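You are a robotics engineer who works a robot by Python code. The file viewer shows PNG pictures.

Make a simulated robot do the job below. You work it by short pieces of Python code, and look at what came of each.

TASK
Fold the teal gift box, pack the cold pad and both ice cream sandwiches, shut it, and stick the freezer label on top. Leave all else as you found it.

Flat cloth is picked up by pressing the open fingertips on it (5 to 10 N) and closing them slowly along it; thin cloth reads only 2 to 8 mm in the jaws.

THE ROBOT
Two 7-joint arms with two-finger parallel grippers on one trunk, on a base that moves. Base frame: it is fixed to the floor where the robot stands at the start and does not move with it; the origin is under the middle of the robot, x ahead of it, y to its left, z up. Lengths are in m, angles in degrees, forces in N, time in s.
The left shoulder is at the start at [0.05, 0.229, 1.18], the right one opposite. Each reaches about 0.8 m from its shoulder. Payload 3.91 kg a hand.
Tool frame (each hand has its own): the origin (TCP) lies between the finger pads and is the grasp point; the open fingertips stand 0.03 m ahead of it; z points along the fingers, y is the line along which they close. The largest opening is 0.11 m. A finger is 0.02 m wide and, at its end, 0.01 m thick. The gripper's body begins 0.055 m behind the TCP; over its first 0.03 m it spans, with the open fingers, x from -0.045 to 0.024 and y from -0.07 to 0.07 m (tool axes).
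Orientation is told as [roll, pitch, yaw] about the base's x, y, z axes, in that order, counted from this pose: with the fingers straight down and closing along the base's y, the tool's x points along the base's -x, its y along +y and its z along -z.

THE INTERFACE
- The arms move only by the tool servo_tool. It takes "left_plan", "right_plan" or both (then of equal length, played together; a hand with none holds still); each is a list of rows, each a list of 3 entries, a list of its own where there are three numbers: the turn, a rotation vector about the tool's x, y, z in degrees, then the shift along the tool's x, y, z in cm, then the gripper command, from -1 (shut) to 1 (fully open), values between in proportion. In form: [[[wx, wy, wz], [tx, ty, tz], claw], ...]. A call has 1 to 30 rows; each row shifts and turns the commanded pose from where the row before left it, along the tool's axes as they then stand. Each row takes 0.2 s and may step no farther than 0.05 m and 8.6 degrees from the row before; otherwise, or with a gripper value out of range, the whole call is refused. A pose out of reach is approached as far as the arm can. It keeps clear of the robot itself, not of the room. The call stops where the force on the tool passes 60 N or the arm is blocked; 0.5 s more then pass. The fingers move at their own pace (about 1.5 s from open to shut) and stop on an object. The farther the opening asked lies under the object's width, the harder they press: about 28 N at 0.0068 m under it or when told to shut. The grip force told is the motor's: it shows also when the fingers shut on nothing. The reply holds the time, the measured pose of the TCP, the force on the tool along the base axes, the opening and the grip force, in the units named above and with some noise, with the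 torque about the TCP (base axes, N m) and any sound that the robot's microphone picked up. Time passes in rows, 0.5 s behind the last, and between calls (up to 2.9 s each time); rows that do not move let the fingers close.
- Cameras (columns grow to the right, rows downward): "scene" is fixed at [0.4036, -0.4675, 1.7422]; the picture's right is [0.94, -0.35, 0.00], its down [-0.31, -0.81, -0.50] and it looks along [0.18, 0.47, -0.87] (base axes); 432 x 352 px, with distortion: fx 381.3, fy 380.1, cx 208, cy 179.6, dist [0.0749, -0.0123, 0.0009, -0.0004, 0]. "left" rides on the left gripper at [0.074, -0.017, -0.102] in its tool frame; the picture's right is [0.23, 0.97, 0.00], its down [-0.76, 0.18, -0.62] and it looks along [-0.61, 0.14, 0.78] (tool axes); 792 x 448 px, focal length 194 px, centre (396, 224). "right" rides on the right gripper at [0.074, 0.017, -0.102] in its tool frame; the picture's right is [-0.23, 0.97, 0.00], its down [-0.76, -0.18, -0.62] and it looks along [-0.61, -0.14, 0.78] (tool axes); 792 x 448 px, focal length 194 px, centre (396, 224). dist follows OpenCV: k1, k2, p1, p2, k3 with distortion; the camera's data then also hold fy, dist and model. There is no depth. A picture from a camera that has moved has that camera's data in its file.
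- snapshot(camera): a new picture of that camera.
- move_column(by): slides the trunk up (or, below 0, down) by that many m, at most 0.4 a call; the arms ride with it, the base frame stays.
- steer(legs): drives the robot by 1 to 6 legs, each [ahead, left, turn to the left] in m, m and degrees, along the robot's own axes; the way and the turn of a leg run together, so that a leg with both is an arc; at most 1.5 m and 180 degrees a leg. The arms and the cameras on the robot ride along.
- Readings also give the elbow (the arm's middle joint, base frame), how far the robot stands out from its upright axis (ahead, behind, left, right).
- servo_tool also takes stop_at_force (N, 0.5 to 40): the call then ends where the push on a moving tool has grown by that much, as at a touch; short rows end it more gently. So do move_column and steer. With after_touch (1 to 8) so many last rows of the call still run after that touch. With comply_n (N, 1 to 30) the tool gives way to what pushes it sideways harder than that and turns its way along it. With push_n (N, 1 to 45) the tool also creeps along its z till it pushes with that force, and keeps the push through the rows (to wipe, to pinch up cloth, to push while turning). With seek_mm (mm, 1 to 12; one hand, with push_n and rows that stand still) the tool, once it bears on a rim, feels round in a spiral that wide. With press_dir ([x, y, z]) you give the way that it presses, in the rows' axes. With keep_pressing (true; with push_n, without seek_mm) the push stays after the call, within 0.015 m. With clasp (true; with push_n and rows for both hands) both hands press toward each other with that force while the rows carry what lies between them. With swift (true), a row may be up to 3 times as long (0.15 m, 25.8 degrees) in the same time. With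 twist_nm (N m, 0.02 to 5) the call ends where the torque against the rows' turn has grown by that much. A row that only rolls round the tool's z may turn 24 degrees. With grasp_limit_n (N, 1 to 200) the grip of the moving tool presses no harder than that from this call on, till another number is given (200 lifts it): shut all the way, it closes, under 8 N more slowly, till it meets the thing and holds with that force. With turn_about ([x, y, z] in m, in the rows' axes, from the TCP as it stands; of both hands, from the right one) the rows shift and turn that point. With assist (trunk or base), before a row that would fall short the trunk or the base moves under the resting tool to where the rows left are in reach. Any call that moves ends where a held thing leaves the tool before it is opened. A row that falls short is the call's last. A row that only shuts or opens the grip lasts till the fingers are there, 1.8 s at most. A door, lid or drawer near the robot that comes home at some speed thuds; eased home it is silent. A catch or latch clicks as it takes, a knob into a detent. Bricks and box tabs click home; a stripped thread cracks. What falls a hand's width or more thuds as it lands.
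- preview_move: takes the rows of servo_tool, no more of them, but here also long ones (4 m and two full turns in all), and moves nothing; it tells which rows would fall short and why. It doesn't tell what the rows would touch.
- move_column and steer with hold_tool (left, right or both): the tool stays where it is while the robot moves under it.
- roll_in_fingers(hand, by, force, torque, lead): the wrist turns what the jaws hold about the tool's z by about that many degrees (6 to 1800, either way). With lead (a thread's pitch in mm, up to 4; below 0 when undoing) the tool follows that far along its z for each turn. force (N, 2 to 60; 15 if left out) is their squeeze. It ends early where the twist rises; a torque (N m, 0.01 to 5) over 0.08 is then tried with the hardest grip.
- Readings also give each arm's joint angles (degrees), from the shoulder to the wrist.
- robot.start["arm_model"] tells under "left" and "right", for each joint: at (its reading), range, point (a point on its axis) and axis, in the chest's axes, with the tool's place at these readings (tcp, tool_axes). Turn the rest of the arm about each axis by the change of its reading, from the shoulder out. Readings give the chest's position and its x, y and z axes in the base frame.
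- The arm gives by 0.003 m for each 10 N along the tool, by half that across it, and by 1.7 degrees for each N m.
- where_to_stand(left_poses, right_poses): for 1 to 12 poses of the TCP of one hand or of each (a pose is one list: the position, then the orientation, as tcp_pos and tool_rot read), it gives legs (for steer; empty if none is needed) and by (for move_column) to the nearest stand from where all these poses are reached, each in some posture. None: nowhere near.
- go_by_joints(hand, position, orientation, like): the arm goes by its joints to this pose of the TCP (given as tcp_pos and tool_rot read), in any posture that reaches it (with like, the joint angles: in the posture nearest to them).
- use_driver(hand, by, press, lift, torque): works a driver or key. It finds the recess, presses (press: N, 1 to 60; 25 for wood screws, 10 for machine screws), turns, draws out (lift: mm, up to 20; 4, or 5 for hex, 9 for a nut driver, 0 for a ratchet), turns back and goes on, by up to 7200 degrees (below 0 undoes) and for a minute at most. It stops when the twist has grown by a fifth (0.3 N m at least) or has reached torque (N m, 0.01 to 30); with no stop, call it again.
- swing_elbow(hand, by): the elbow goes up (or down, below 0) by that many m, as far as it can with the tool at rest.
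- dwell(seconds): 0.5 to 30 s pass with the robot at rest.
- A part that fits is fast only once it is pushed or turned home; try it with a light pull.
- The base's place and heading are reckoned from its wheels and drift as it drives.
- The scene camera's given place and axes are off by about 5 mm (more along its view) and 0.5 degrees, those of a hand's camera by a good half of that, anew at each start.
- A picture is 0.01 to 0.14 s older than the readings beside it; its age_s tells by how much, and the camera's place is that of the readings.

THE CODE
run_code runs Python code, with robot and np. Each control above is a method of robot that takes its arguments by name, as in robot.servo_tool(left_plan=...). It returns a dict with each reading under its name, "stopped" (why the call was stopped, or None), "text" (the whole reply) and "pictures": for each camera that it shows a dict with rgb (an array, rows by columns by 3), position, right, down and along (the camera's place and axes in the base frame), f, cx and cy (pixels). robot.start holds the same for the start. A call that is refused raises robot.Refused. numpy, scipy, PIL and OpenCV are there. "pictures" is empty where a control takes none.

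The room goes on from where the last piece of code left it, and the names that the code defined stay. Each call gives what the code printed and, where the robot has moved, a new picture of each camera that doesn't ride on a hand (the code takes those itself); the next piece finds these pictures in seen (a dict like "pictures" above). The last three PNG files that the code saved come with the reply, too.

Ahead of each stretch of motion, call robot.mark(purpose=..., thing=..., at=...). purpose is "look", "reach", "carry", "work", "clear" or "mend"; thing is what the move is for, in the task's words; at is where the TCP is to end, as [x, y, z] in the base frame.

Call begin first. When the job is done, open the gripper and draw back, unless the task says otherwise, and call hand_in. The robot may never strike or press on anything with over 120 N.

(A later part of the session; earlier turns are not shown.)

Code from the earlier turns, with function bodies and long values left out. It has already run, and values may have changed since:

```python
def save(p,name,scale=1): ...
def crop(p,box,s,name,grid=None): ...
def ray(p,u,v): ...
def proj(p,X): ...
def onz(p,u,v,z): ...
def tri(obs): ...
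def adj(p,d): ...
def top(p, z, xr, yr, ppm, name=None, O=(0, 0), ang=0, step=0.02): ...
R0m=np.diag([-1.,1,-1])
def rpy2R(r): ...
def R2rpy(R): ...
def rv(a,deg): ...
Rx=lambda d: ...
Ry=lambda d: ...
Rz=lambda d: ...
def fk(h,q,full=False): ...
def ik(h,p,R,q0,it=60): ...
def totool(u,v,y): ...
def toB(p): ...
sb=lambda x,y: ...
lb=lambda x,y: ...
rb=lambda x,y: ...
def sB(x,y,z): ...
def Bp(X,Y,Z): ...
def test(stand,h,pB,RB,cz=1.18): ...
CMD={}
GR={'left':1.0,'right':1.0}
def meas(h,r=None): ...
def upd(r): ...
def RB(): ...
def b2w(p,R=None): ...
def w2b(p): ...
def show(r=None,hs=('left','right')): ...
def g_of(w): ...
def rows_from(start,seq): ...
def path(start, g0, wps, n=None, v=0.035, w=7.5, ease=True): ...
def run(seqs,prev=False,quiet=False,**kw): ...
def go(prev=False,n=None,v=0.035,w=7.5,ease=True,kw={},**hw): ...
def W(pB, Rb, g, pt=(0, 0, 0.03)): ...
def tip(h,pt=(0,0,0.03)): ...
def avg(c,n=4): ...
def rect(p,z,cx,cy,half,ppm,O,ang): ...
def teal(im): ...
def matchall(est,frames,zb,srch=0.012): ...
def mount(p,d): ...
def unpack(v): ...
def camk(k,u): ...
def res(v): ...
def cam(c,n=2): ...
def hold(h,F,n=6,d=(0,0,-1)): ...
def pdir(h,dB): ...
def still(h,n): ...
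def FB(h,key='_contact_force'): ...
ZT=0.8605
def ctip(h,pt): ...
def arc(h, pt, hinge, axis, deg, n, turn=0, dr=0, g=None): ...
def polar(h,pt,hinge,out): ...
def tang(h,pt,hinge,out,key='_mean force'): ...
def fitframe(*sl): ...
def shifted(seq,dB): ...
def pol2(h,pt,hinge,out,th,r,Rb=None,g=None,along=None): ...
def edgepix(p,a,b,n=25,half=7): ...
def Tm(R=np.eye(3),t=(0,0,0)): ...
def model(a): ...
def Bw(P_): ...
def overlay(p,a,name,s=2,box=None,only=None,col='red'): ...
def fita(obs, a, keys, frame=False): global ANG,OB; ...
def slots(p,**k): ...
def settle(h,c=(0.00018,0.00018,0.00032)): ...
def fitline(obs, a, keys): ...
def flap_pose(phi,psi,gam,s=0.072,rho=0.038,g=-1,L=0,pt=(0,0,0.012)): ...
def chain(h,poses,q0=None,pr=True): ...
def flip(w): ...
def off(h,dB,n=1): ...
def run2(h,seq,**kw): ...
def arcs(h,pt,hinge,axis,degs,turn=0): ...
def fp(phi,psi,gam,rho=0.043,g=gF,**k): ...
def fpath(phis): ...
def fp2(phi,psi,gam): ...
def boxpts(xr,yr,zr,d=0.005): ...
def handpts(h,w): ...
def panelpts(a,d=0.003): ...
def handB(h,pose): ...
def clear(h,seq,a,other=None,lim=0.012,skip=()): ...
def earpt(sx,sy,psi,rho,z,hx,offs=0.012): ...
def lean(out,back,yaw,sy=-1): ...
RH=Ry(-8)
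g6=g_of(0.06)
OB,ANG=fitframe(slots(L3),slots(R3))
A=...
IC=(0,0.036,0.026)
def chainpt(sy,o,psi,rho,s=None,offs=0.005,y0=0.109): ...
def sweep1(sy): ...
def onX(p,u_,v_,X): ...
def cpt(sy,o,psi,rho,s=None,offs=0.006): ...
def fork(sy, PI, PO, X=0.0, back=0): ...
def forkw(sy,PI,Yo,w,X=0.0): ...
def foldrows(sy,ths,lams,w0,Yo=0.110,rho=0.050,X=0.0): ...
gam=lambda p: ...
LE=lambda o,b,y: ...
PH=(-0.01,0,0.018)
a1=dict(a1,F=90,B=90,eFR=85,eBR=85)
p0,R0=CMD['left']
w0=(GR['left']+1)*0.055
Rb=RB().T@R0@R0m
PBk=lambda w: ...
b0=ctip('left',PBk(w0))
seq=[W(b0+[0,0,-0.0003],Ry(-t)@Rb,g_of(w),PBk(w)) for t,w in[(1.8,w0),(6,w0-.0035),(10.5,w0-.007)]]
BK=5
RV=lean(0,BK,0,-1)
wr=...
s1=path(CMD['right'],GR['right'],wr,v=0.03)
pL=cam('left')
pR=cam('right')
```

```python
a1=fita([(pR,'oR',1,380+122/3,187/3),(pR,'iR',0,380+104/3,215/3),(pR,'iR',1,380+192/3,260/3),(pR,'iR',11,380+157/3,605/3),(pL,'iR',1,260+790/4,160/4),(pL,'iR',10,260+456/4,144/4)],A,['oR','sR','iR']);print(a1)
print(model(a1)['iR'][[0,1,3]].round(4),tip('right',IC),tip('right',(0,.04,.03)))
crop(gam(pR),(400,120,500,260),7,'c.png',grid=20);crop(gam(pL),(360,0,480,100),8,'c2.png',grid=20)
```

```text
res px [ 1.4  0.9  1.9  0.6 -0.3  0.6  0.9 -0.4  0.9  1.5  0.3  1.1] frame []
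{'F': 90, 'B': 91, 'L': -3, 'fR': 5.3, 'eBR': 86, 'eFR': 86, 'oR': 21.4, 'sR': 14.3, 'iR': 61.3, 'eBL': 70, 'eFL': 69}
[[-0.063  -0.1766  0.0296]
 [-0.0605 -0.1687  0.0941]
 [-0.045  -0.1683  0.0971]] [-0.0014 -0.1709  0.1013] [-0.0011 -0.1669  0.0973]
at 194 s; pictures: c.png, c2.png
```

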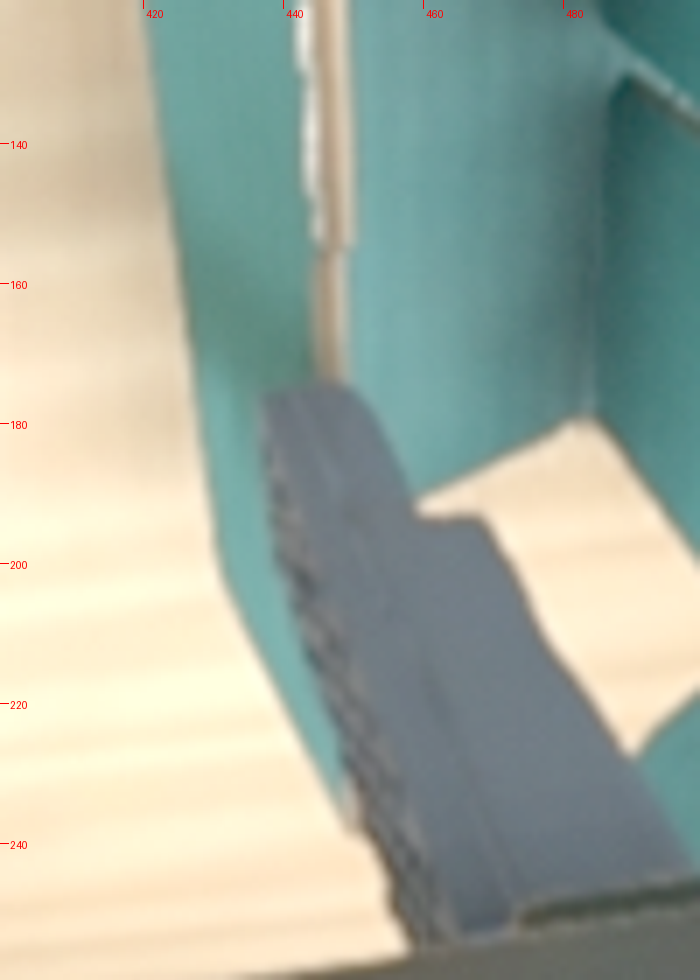

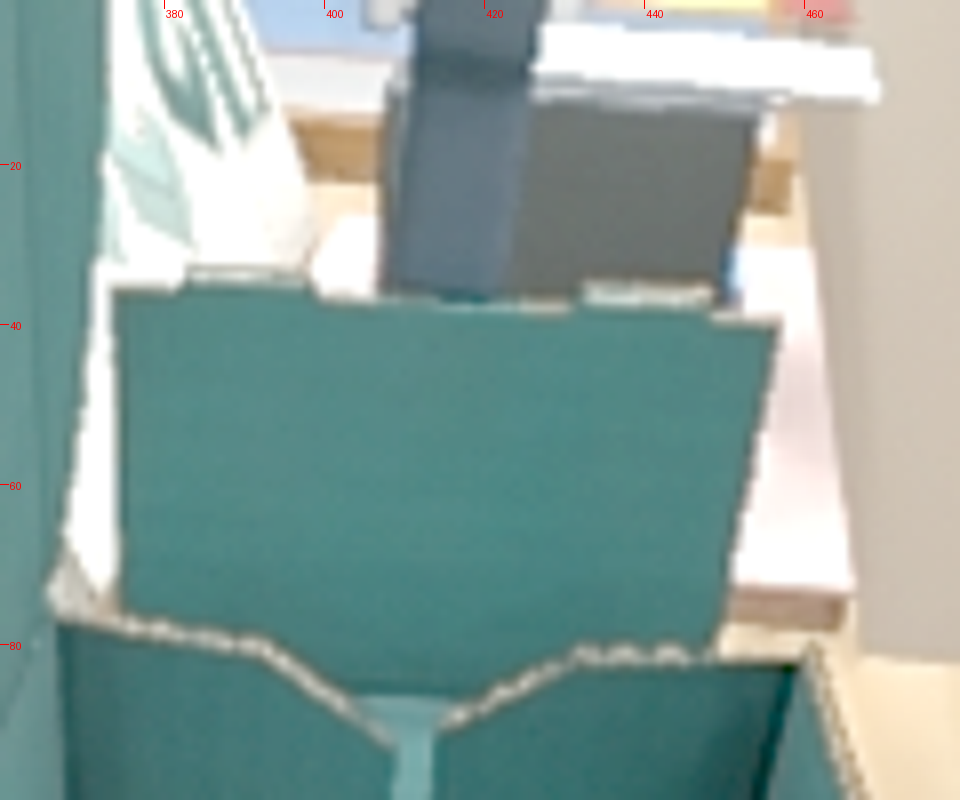

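```python
wr=[W((0,-0.171,0.126),RV,g6,IC),W((0,-0.186,0.128),RV,g6,IC),W((0,-0.194,0.11),RV,g6,IC),W((0,-0.188,0.094),RV,g6,IC)]
robot.mark(purpose='mend',thing='teal gift box: get behind the right inner wall',at=[float(x) for x in wr[-1][0]])
go(right=wr,v=0.02)
pL=cam('left');pR=cam('right');a1.update(oR=38,sR=7,iR=54)
overlay(pL,a1,'o.png',4,(260,0,560,260));overlay(pR,a1,'o2.png',3,(380,0,760,300))
```

```text
right aim-meas mm [-0.5 -2.   1. ]
right B [-0.0018 -0.222   0.1189] rpyB [-0.1 -4.7  0.1] F_B [-0.3  0.7  0.3] open 0.0594 gf 0.1 q [  78   29  -76   93 -104   96 -124]
t 195.9 stopped None chest [0.0907, 0.0893, 1.1777] ["right joints allow a turn about the tool's z of: [300.0, -50.0]"]
at 196 s; pictures: scene, o.png, o2.png
```

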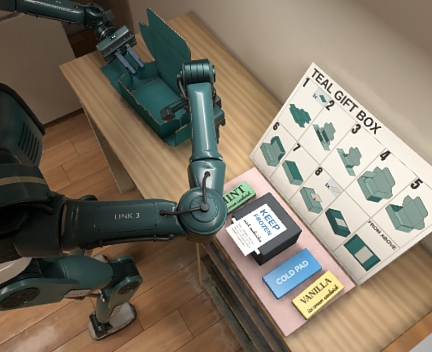

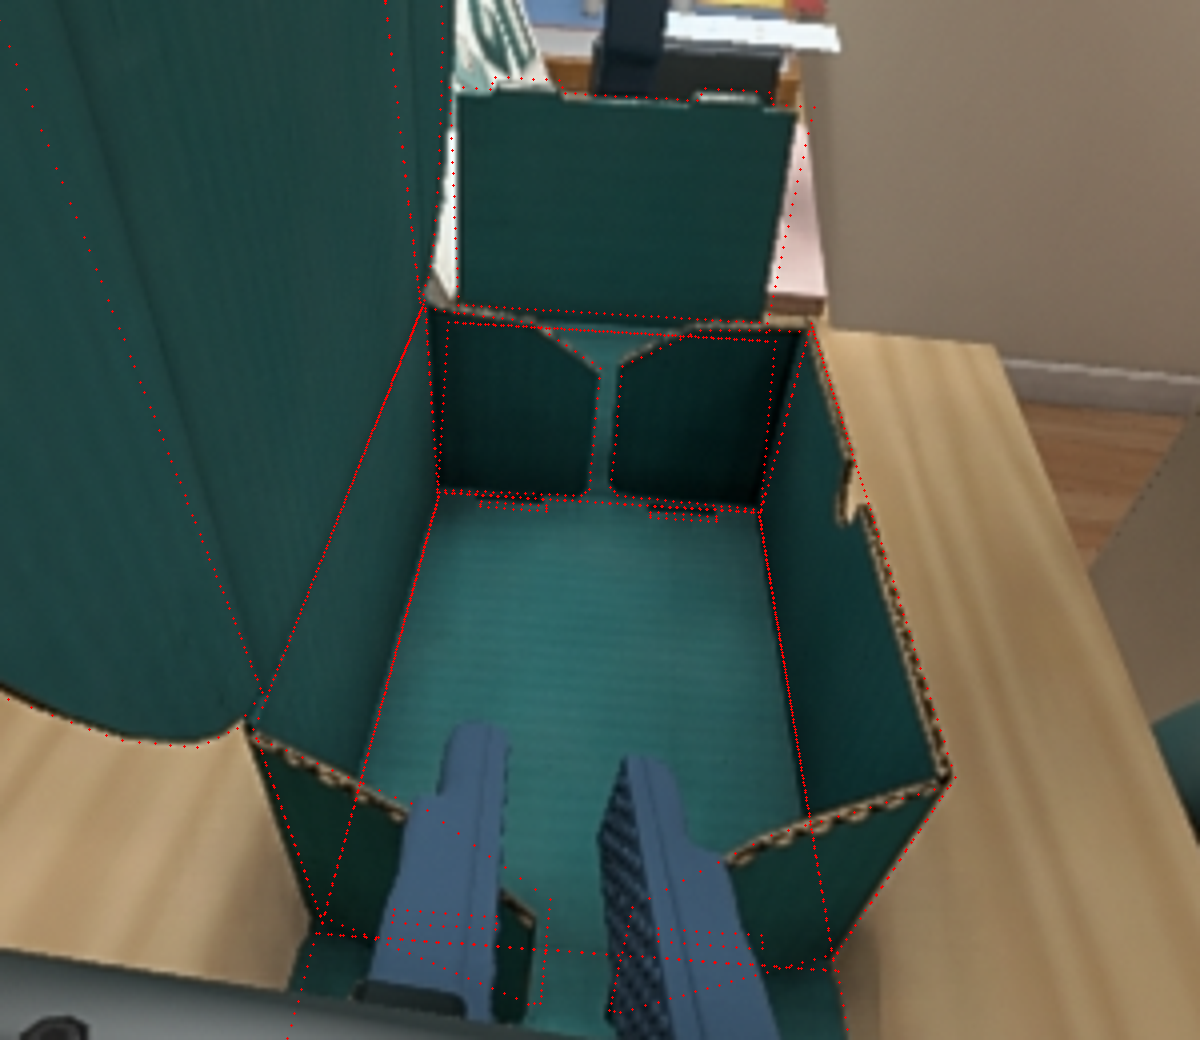

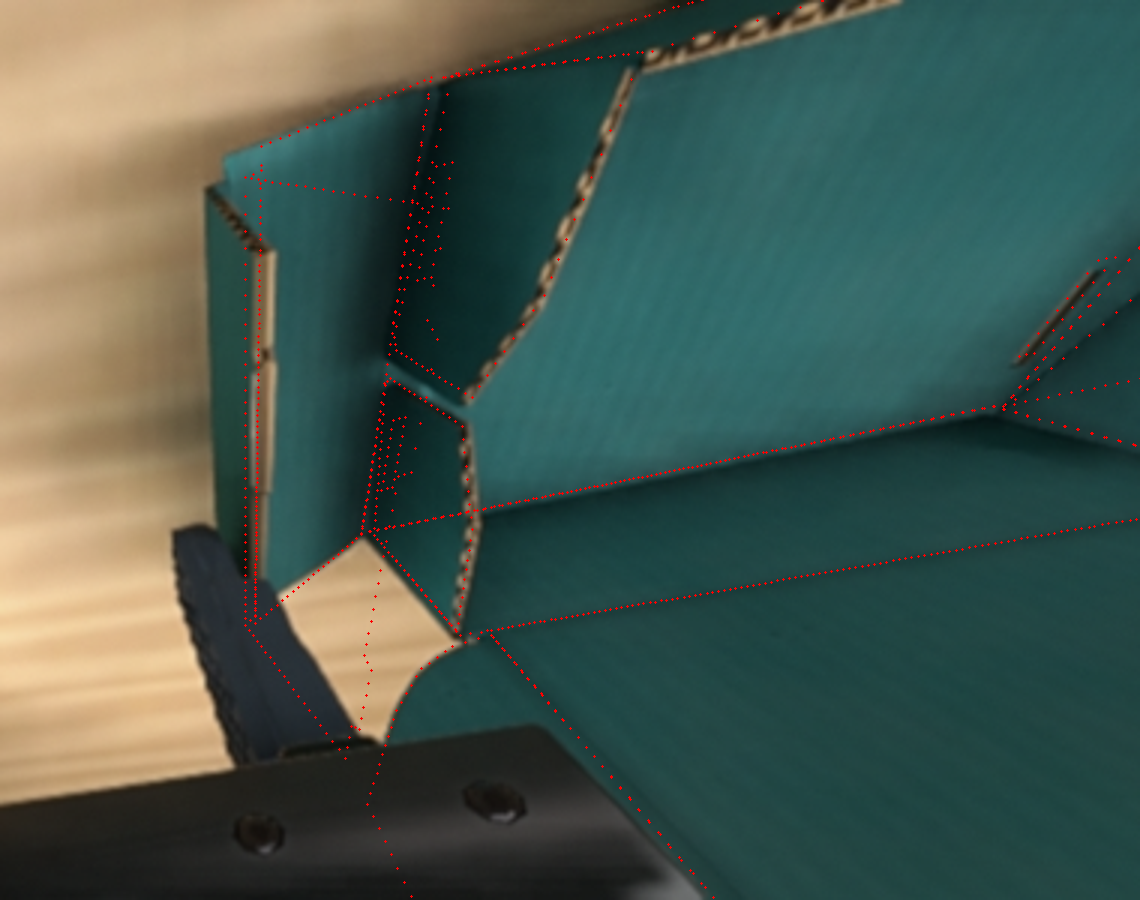

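```python
CMD['right']=meas('right')
pl=[(31,60,.048,0),(35,77,.048,1),(45,87,.0475,4),(57,92,.0465,10),(68,94,.0455,16),(79,95,.045,22),(88,95,.0445,26)]
wp=[W(cpt(-1,o,ps,rho),lean(lam,BK,0,-1),g6,IC) for o,ps,rho,lam in pl]
for w_ in wp: print(w2b(w_[0]+w_[1]@IC).round(4),'O',w2b(w_[0]+w_[1]@[0,-.03,.03]).round(4))
clear('right',wp,[dict(A,oR=p_[0],sR=12,iR=p_[1]-12) for p_ in pl],other=(*meas('left'),GR['left']),lim=0.008)
robot.mark(purpose='work',thing='teal gift box: right side wall, fold it up over the ears',at=[float(x) for x in wp[-1][0]])
r=go(right=wp,v=0.011,w=3.5)
pL=cam('left');pR=cam('right');a1.update(oR=88,sR=12,iR=83,eFR=88,eBR=88)
overlay(pL,a1,'o.png',4,(260,0,560,260));overlay(pR,a1,'o2.png',3,(300,0,680,300));print(FB('left'))
```

```text
[ 0.     -0.1781  0.0881] O [ 0.0003 -0.2441  0.0842]
[ 0.     -0.1574  0.0913] O [ 0.0003 -0.2234  0.0862]
[ 0.     -0.1339  0.0938] O [ 0.0003 -0.1995  0.0852]
[ 0.     -0.1122  0.0932] O [ 0.0003 -0.1765  0.0778]
[ 0.     -0.0948  0.0902] O [ 0.0003 -0.1571  0.0682]
[-0.     -0.0783  0.0849] O [ 0.0003 -0.138   0.0565]
[ 0.     -0.0661  0.079 ] O [ 0.0003 -0.1236  0.0465]
0 [ 0.    -0.214  0.084] ['fing-iR 3']
1 [ 0.    -0.193  0.087] ['fing-iR 2']
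2 [ 0.    -0.17   0.087] ['fing-iR 2']
3 [ 0.    -0.147  0.083] ['fing-iR 1']
4 [ 0.    -0.128  0.076] ['fing-iR 2']
5 [ 0.    -0.11   0.068] ['fing-iR 1']
6 [ 0.    -0.097  0.06 ] ['fing-iR 1']
right aim-meas mm [-3.2  1.9 -0.4]
right B [ 0.0009 -0.1117  0.0869] rpyB [26.4 -4.6 -2.4] F_B [-0.  -1.1  1.9] open 0.0597 gf 0.2 q [  67   23  -69   91 -102   76 -123]
t 199.4 stopped None chest [0.0923, 0.0888, 1.1782] ["right joints allow a turn about the tool's z of: [320.0, -50.0]"]
[ 0.29 -0.41  2.  ]
at 199 s; pictures: scene, o.png, o2.png
```

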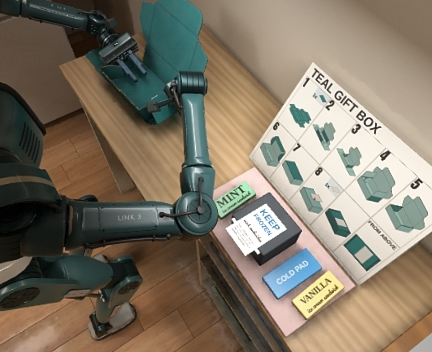

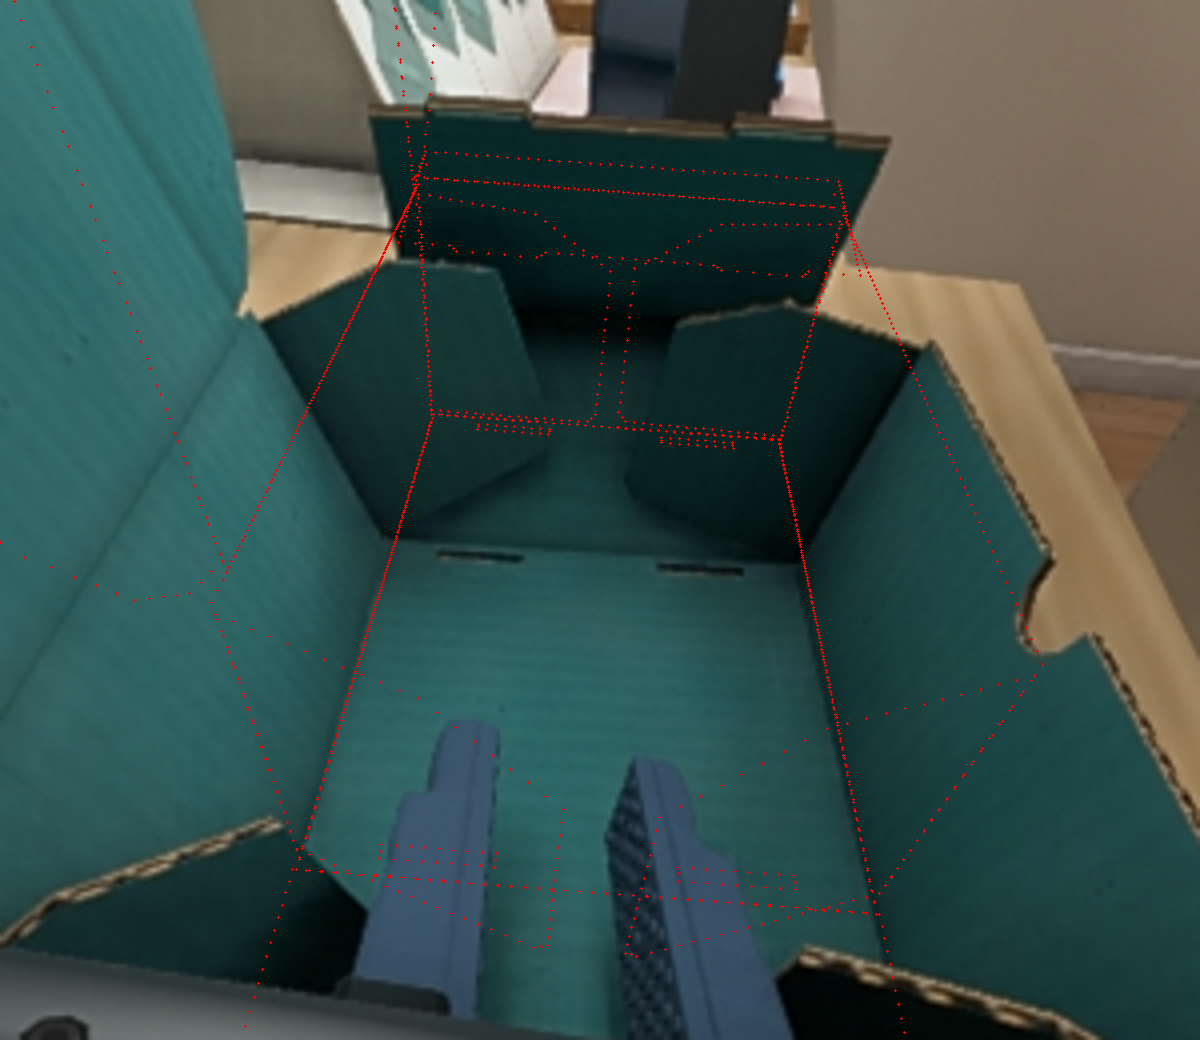

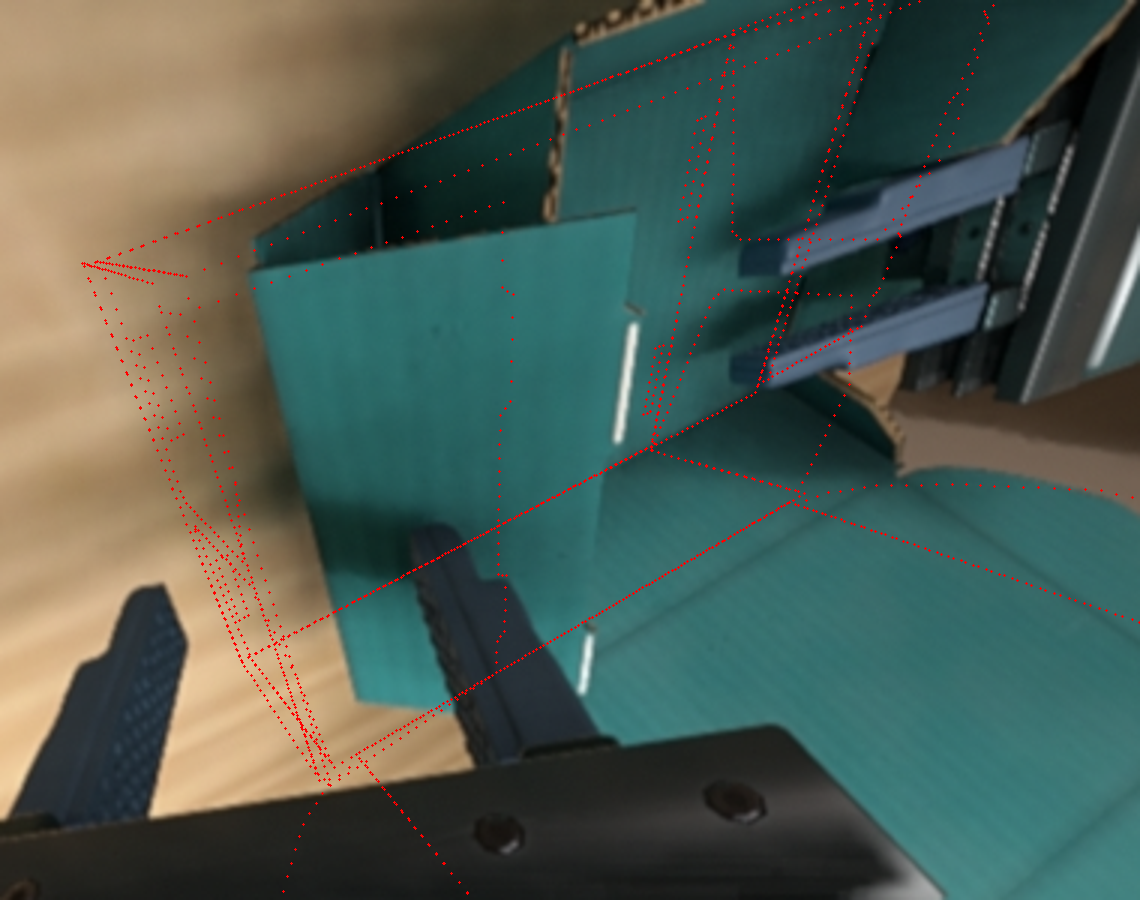

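```python
print(r['text'][-900:])
OBold,ANGold=OB.copy(),ANG
pS=cam('scene',3)
z=ZT+0.002
for n,u_,v_ in [('slotB',260+480/4,556/4),('slotF',260+700/4,570/4),('cornerB',260+382/4,538/4),('cornerF',260+798/4,563/4)]: print(n,w2b(onz(pL,u_,v_,z)).round(4))
save(pL,'l.png',2);save(pR,'r.png',2);crop(pS,(40,0,260,160),5,'s.png',grid=20);show()
```

```text
_rot: [-30.8, 69.4, 78.3]
left_contact_force: [0.4, -0.3, 2.0]
left_still pressing with: 19
left_torque: [0.01, -0.04, -0.04]
left_opening: 0.0248
left_gripper_force: 0.1
left_joint angles: [59.8, 63.3, -88.2, 80.7, -14.5, 57.5, -122.1]
left_elbow: [0.1705, 0.6144, 1.0975]
right_tcp_pos: [0.5682, 0.1966, 0.9474]
right_tool_rot: [26.4, -4.6, 15.3]
right_contact_force: [0.3, -1.1, 1.9]
right_torque: [0.07, 0.02, -0.04]
right_opening: 0.0597
right_gripper_force: 0.2
right_joint angles: [66.7, 23.1, -69.3, 90.7, -101.7, 76.0, -122.6]
right_elbow: [0.475, -0.1666, 1.0673]
right joints allow a turn about the tool's z of: [320.0, -50.0]
trunk travel left (down, up): [-0.396, 0.107]
robot x, y, heading: [0.0886, 0.0886, 12.2]
stands out: [0.531, 0.295, 0.554, 0.402]
chest position: [0.0923, 0.0888, 1.1782]
chest axes: [[0.9768, 0.2141, 0.0002], [-0.2141, 0.9768, 0.0004], [-0.0001, -0.0004, 1.0]]
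slotB [ 0.0381 -0.0168  0.002 ]
slotF [-0.0318 -0.0181  0.002 ]
cornerB [ 0.0704 -0.0227  0.002 ]
cornerF [-0.0638 -0.0259  0.002 ]
left B [0.0056 0.1341 0.0434] rpyB [-30.8  69.4  60.6] F_B [ 0.3 -0.4  2. ] open 0.0248 gf 0.1 q [  60   63  -88   81  -14   58 -122]
right B [ 0.0009 -0.1117  0.0869] rpyB [26.4 -4.6 -2.4] F_B [-0.  -1.1  1.9] open 0.0597 gf 0.2 q [  67   23  -69   91 -102   76 -123]
t 199.4 stopped None chest [0.0923, 0.0888, 1.1782] ["right joints allow a turn about the tool's z of: [320.0, -50.0]"]
at 199 s; pictures: l.png, r.png, s.png
```

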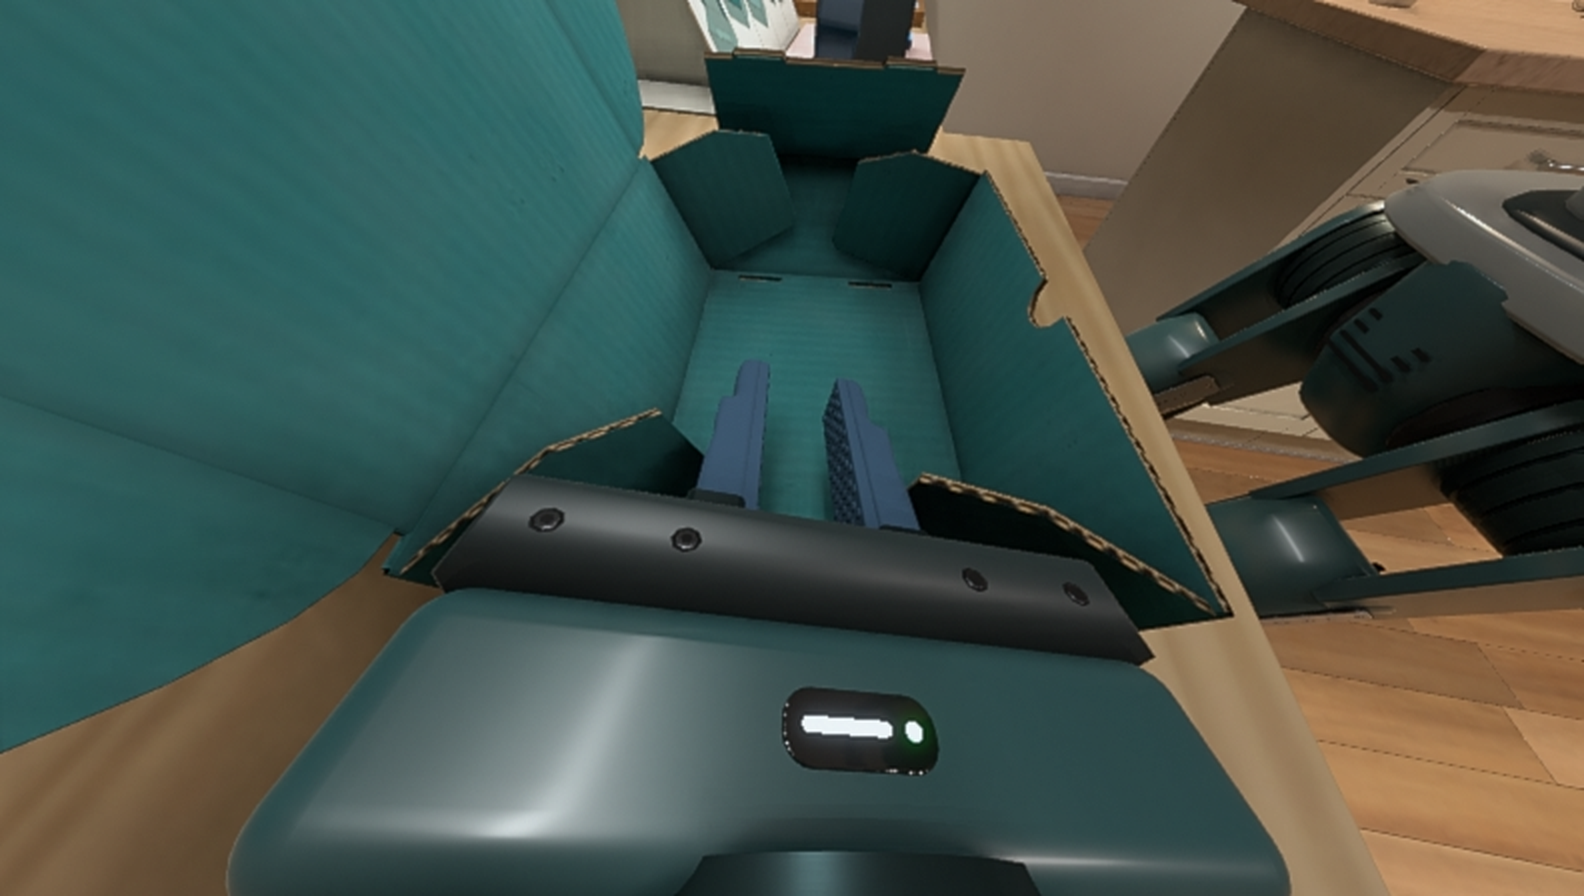

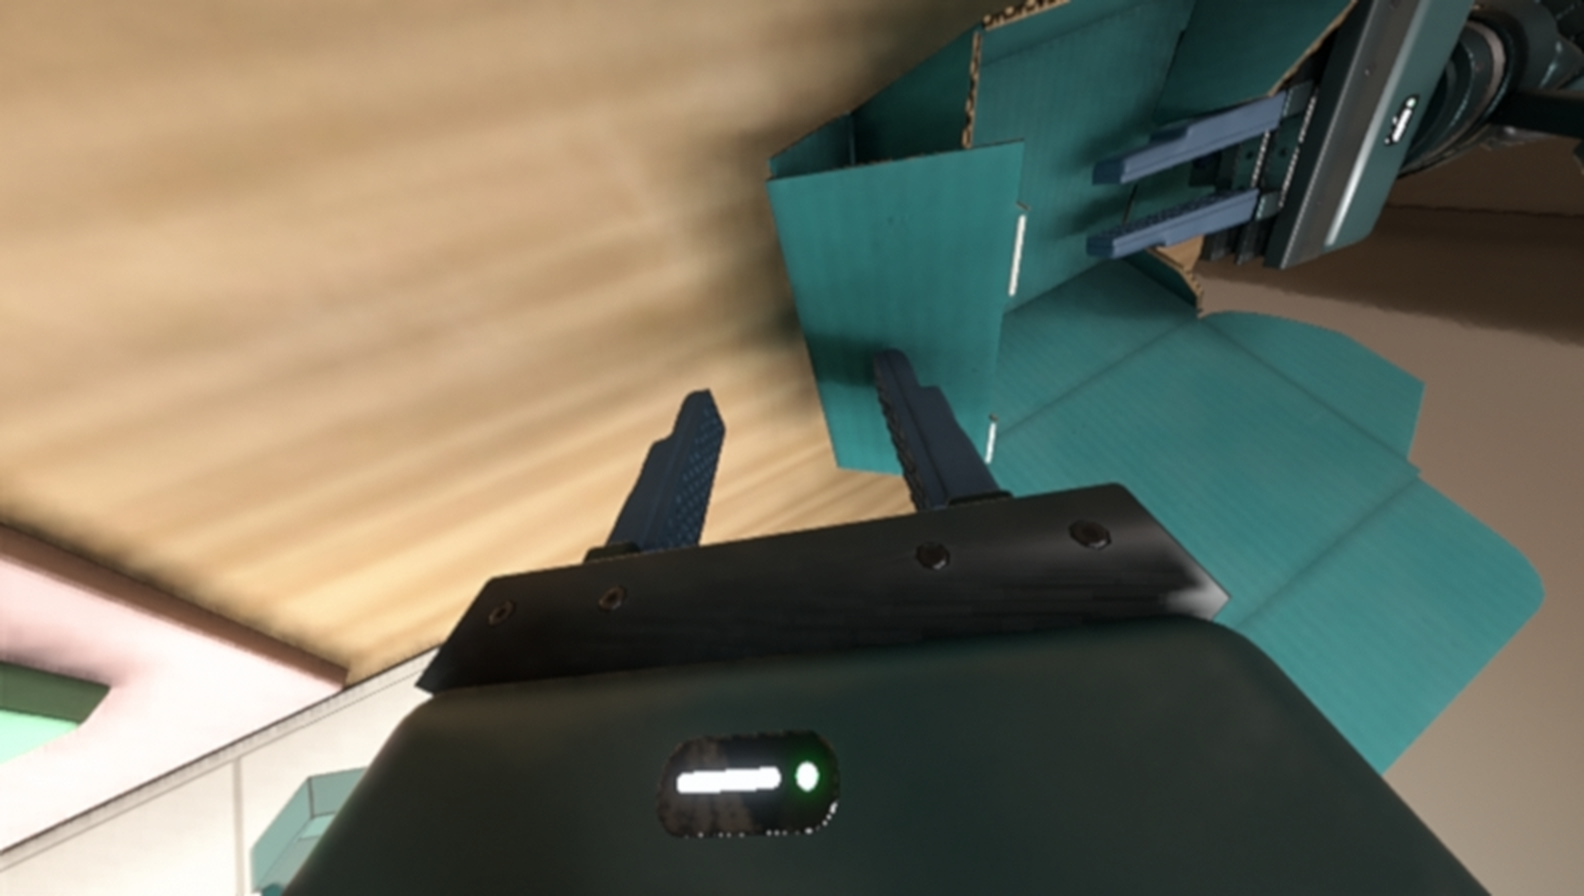

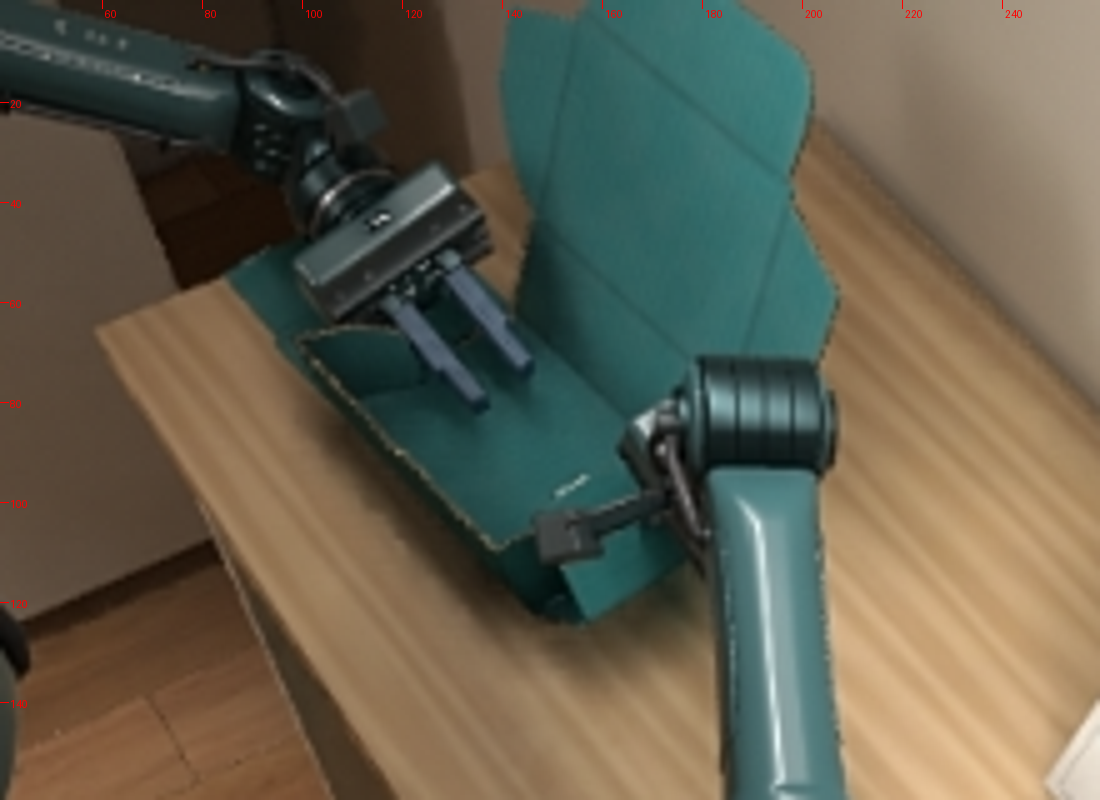

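```python
OB=OB+Rz(ANG)[:2,:2]@[0.003,0.083];ANG+=1.2
obs=[(pL,'base',0,920/2,282/2),(pL,'base',1,711/2,268/2),(pL,'F',1,987/2,172/2),(pL,'F',2,1230/2,615/2),(pL,'B',2,385/2,570/2),(pL,'B',1,645/2,158/2),
(pL,'eBL',3,657/2,412/2),(pL,'eFL',3,922/2,477/2),(pL,'eBR',3,770/2,136/2),(pL,'eFR',3,859/2,162/2),(pL,'iR',1,964/2,70/2),(pL,'iR',10,705/2,57/2),
(pR,'iR',1,1024/2,142/2),(pR,'iR',0,767/2,180/2),(pR,'oR',1,770/2,160/2),(pR,'iR',11,838/2,466/2),(pR,'oR',0,852/2,113/2),(pR,'T',0,1e9,0)][:-1]
a1=fita(obs,dict(A,F=77,B=72,eFL=110,eBL=110,eFR=75,eBR=72,oR=55,sR=10,iR=75),['F','B','eFL','eBL','eFR','eBR','oR','sR','iR'],frame=True);print(a1,OB,ANG)
OB,ANG=fitframe(slots(pL));print(OB,ANG)
overlay(pL,a1,'o.png',2);overlay(pS,a1,'s.png',5,(40,0,260,160));show()
print('table left edge',[w2b(onz(pS,u_,v_,ZT)).round(3) for u_,v_ in[(59,65.5),(84,55),(140,32)]])
```

```text
res px [-0.4  0.6  1.8  1.   0.1 -2.   0.9  0.1 -1.2 -0.1  0.3 -1.4  0.4 -0.5 -0.7 -0.4  0.6 -0.3 -0.1 -0.1  1.2  1.1  0.7 -1.1 -1.9 -0.7  2.1  0.9  0.6  0.6  1.
 -1.3 -2.1  0.3] frame [-2.8659 -0.4084 -0.1955]
{'F': 79.1, 'B': 67.1, 'L': -3, 'fR': 5.3, 'eBR': 77.3, 'eFR': 76.8, 'oR': 36.9, 'sR': 17.4, 'iR': 75.0, 'eBL': 137.4, 'eFL': 121.2} [0.508  0.3823] 18.73601384011421
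{}
code21:13: RuntimeWarning: Mean of empty slice.
  a0=A-A.mean(0);b0=Bm-Bm.mean(0);th=np.degrees(np.arctan2((a0[:,0]*b0[:,1]-a0[:,1]*b0[:,0]).sum(),(a0*b0).sum()))
numpy/_core/_methods.py:144: RuntimeWarning: invalid value encountered in scalar divide
  ret = ret.dtype.type(ret / rcount)
Traceback (most recent call last):
  File "code97", line 7, in <module>
    OB,ANG=fitframe(slots(pL));print(OB,ANG)
           ~~~~~~~~^^^^^^^^^^^
  File "code21", line 13, in fitframe
    a0=A-A.mean(0);b0=Bm-Bm.mean(0);th=np.degrees(np.arctan2((a0[:,0]*b0[:,1]-a0[:,1]*b0[:,0]).sum(),(a0*b0).sum()))
                                                              ~~^^^^^
IndexError: too many indices for array: array is 1-dimensional, but 2 were indexed
at 199 s; pictures: none, as the robot has not moved
```

```python
print(OB,ANG)
overlay(pL,a1,'o.png',2);overlay(pS,a1,'s.png',5,(40,0,260,160));show()
print('table left edge',[w2b(onz(pS,u_,v_,ZT)).round(3) for u_,v_ in[(59,65.5),(84,55),(140,32)]])
m=model(a1);print(m['eBL'][[2,3]],m['eFL'][[2,3]],tip('right',IC),tip('left'))
```

```text
[0.508  0.3823] 18.73601384011421
left B [0.0063 0.0505 0.0434] rpyB [-30.8  69.4  59.6] F_B [ 0.3 -0.4  2. ] open 0.0248 gf 0.1 q [  60   63  -88   81  -14   58 -122]
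right B [-0.0027 -0.1951  0.0869] rpyB [26.4 -4.6 -3.4] F_B [-0.1 -1.1  1.9] open 0.0597 gf 0.2 q [  67   23  -69   91 -102   76 -123]
t 199.4 stopped None chest [0.0923, 0.0888, 1.1782] ["right joints allow a turn about the tool's z of: [320.0, -50.0]"]
table left edge [array([-0.15 ,  0.258,  0.   ]), array([-0.065,  0.25 , -0.   ]), array([0.139, 0.227, 0.   ])]
[[0.0681 0.0776 0.0686]
 [0.0471 0.0589 0.0634]] [[-0.0476  0.0856  0.0688]
 [-0.0237  0.0724  0.0601]] [ 0.0006 -0.1515  0.0796] [0.0073 0.0219 0.0343]
at 199 s; pictures: o.png, s.png
```

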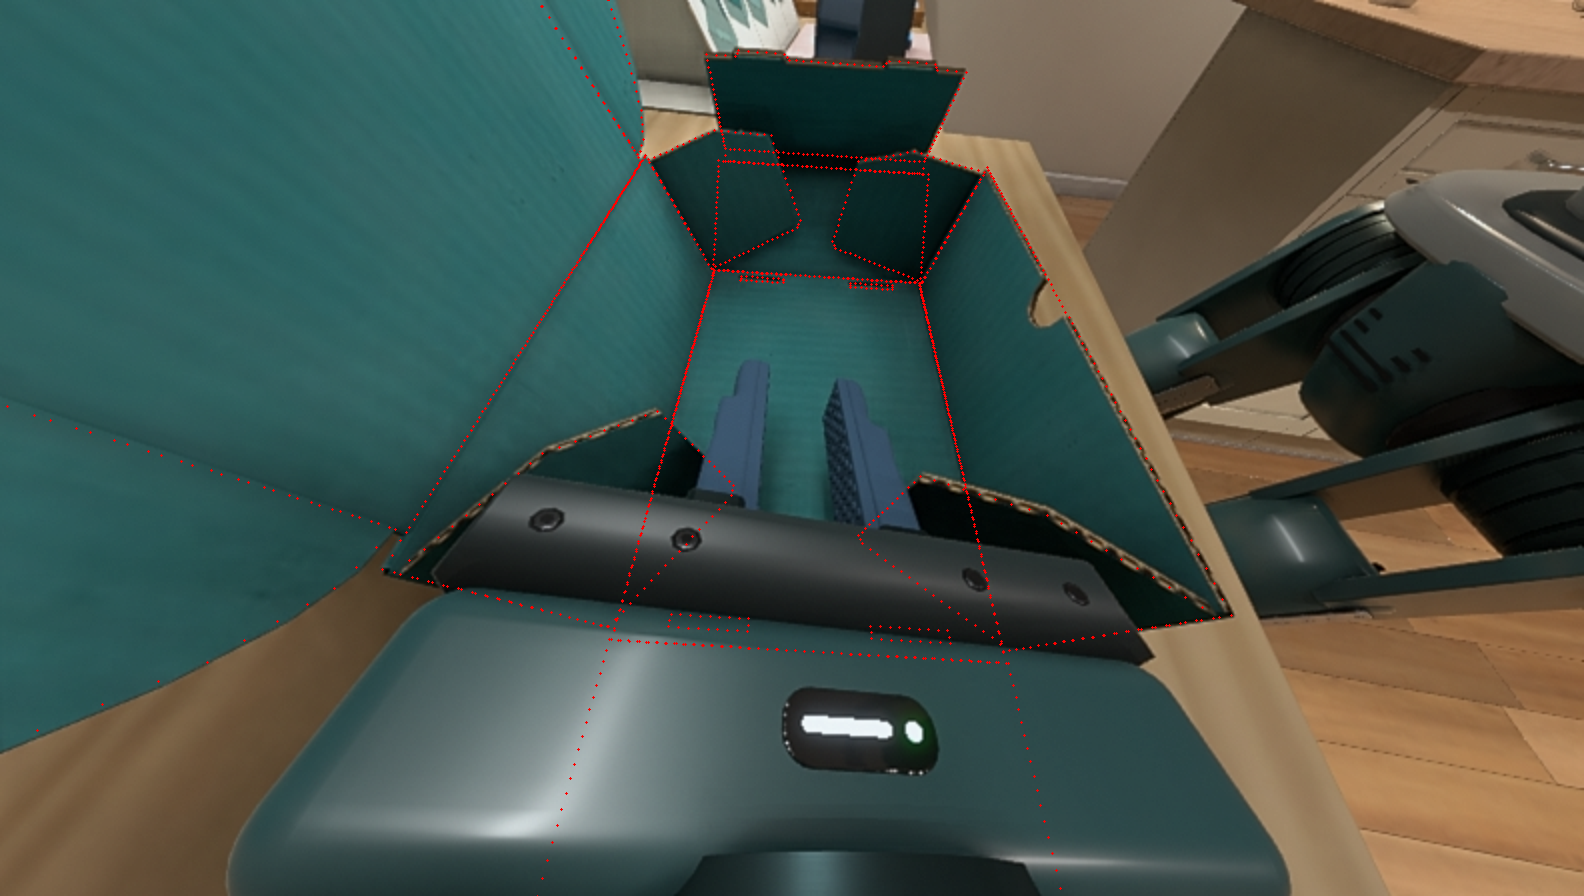

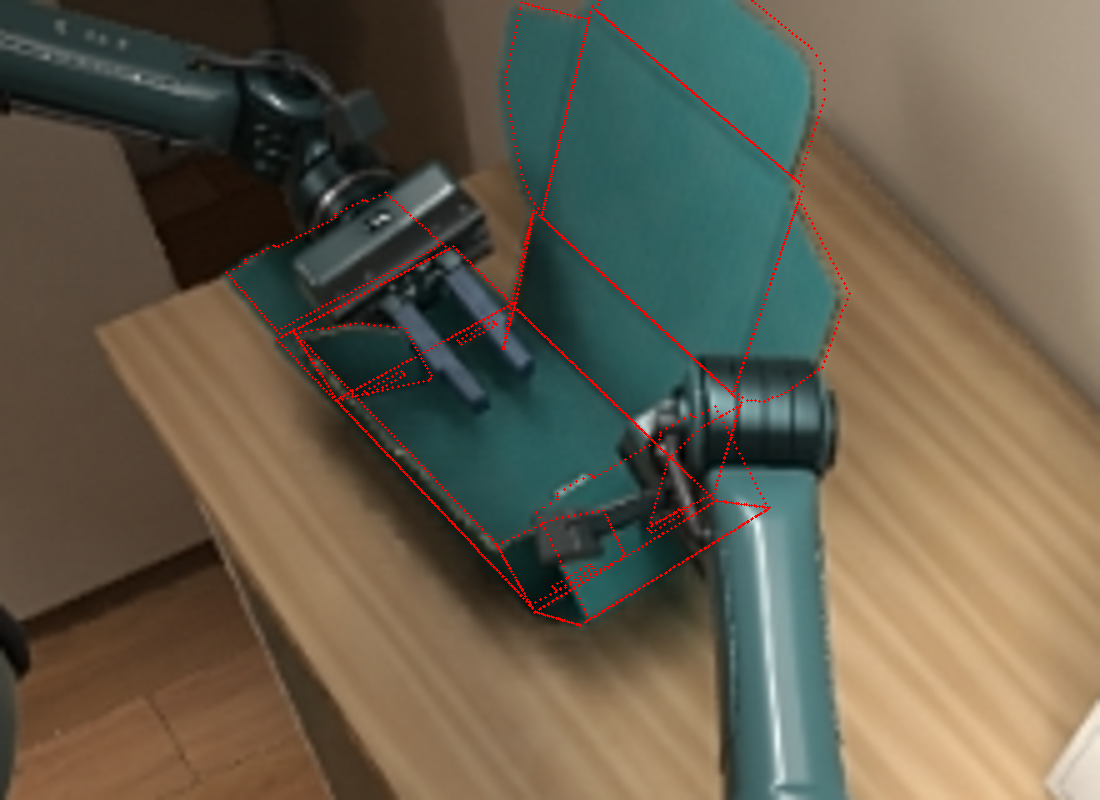

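```python
A.update(F=79,B=70,L=0,eFL=72,eBL=72,eFR=76,eBR=73,oR=36,sR=7,iR=55)
CMD['left']=meas('left');CMD['right']=meas('right')
PH2=(-0.01,0,-0.003);RH3=lambda roll,lam=81:Ry(-roll)@lean(lam,0,90,1)
wl=[W((0.006,0.034,0.04),RH3(9,73),-1),W((0.005,0.06,0.048),RH3(6,76),-1),W((0.005,0.076,0.078),RH3(3,80),-1),W((0.005,0.117,0.086),RH3(1.7),g_of(0.05),PH2),W((0.005,0.117,0.085),RH3(1.7),g_of(0.082),PH2)]
g54=g_of(0.054);IC4=(0,0.033,0.026)
wr=[W((0,-0.163,0.085),lean(20,BK,0,-1),g6,IC),W((0,-0.18,0.091),lean(8,BK,0,-1),g54,IC4),W((0,-0.188,0.092),lean(2,BK,0,-1),g54,IC4)]
chain('left',wl[2:]);clear('left',wl[2:],A,lim=0.008)
robot.mark(purpose='mend',thing='teal gift box: take the left ears anew after the blank slid',at=[float(x) for x in wl[-1][0]])
r=go(left=wl,right=wr,v=0.02)
CMD['left']=meas('left');CMD['right']=meas('right');print(tip('left',PH2))
pL=cam('left');pR=cam('right')
overlay(pL,A,'o.png',4,(240,0,560,280));overlay(pR,A,'o2.png',3,(380,0,780,300))
```

```text
[  55   67  -79   75  -11   73 -115] err 0.000 tcp [0.005 0.106 0.083] wrist [0.   0.29 0.12] elbow [-0.27  0.34  0.24] cam [0.02 0.19 0.17]
[  52   67  -73   74  -13   75 -112] err 0.000 tcp [0.005 0.112 0.095] wrist [0.   0.3  0.13] elbow [-0.27  0.34  0.24] cam [0.02 0.2  0.18]
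[  49   67  -69   74  -14   75 -111] err 0.000 tcp [0.005 0.112 0.094] wrist [0.   0.3  0.12] elbow [-0.27  0.34  0.23] cam [0.02 0.2  0.18]
0 [0.005 0.076 0.078] []
1 [0.005 0.083 0.091] []
2 [0.005 0.083 0.09 ] []
left aim-meas mm [ 1.4  1.5 -0.8]
right aim-meas mm [ 1.9 -1.  -0.2]
left B [0.0033 0.111  0.0952] rpyB [-11.2  80.8  79.2] F_B [-0.7  0.  -0.4] open 0.0825 gf 0.0 q [  60   68  -84   76   -8   73 -115]
right B [-0.0042 -0.2209  0.1169] rpyB [ 1.4 -4.9 -0.1] F_B [-0.3  0.1 -0.5] open 0.0542 gf 0.0 q [  78   16  -76   88 -105   96 -118]
t 202.7 stopped None chest [0.0921, 0.0893, 1.1767] ["left joints allow a turn about the tool's z of: [60.0, -300.0]", "right joints allow a turn about the tool's z of: [300.0, -50.0]"]
[0.0036 0.1155 0.0858]
at 203 s; pictures: scene, o.png, o2.png
```

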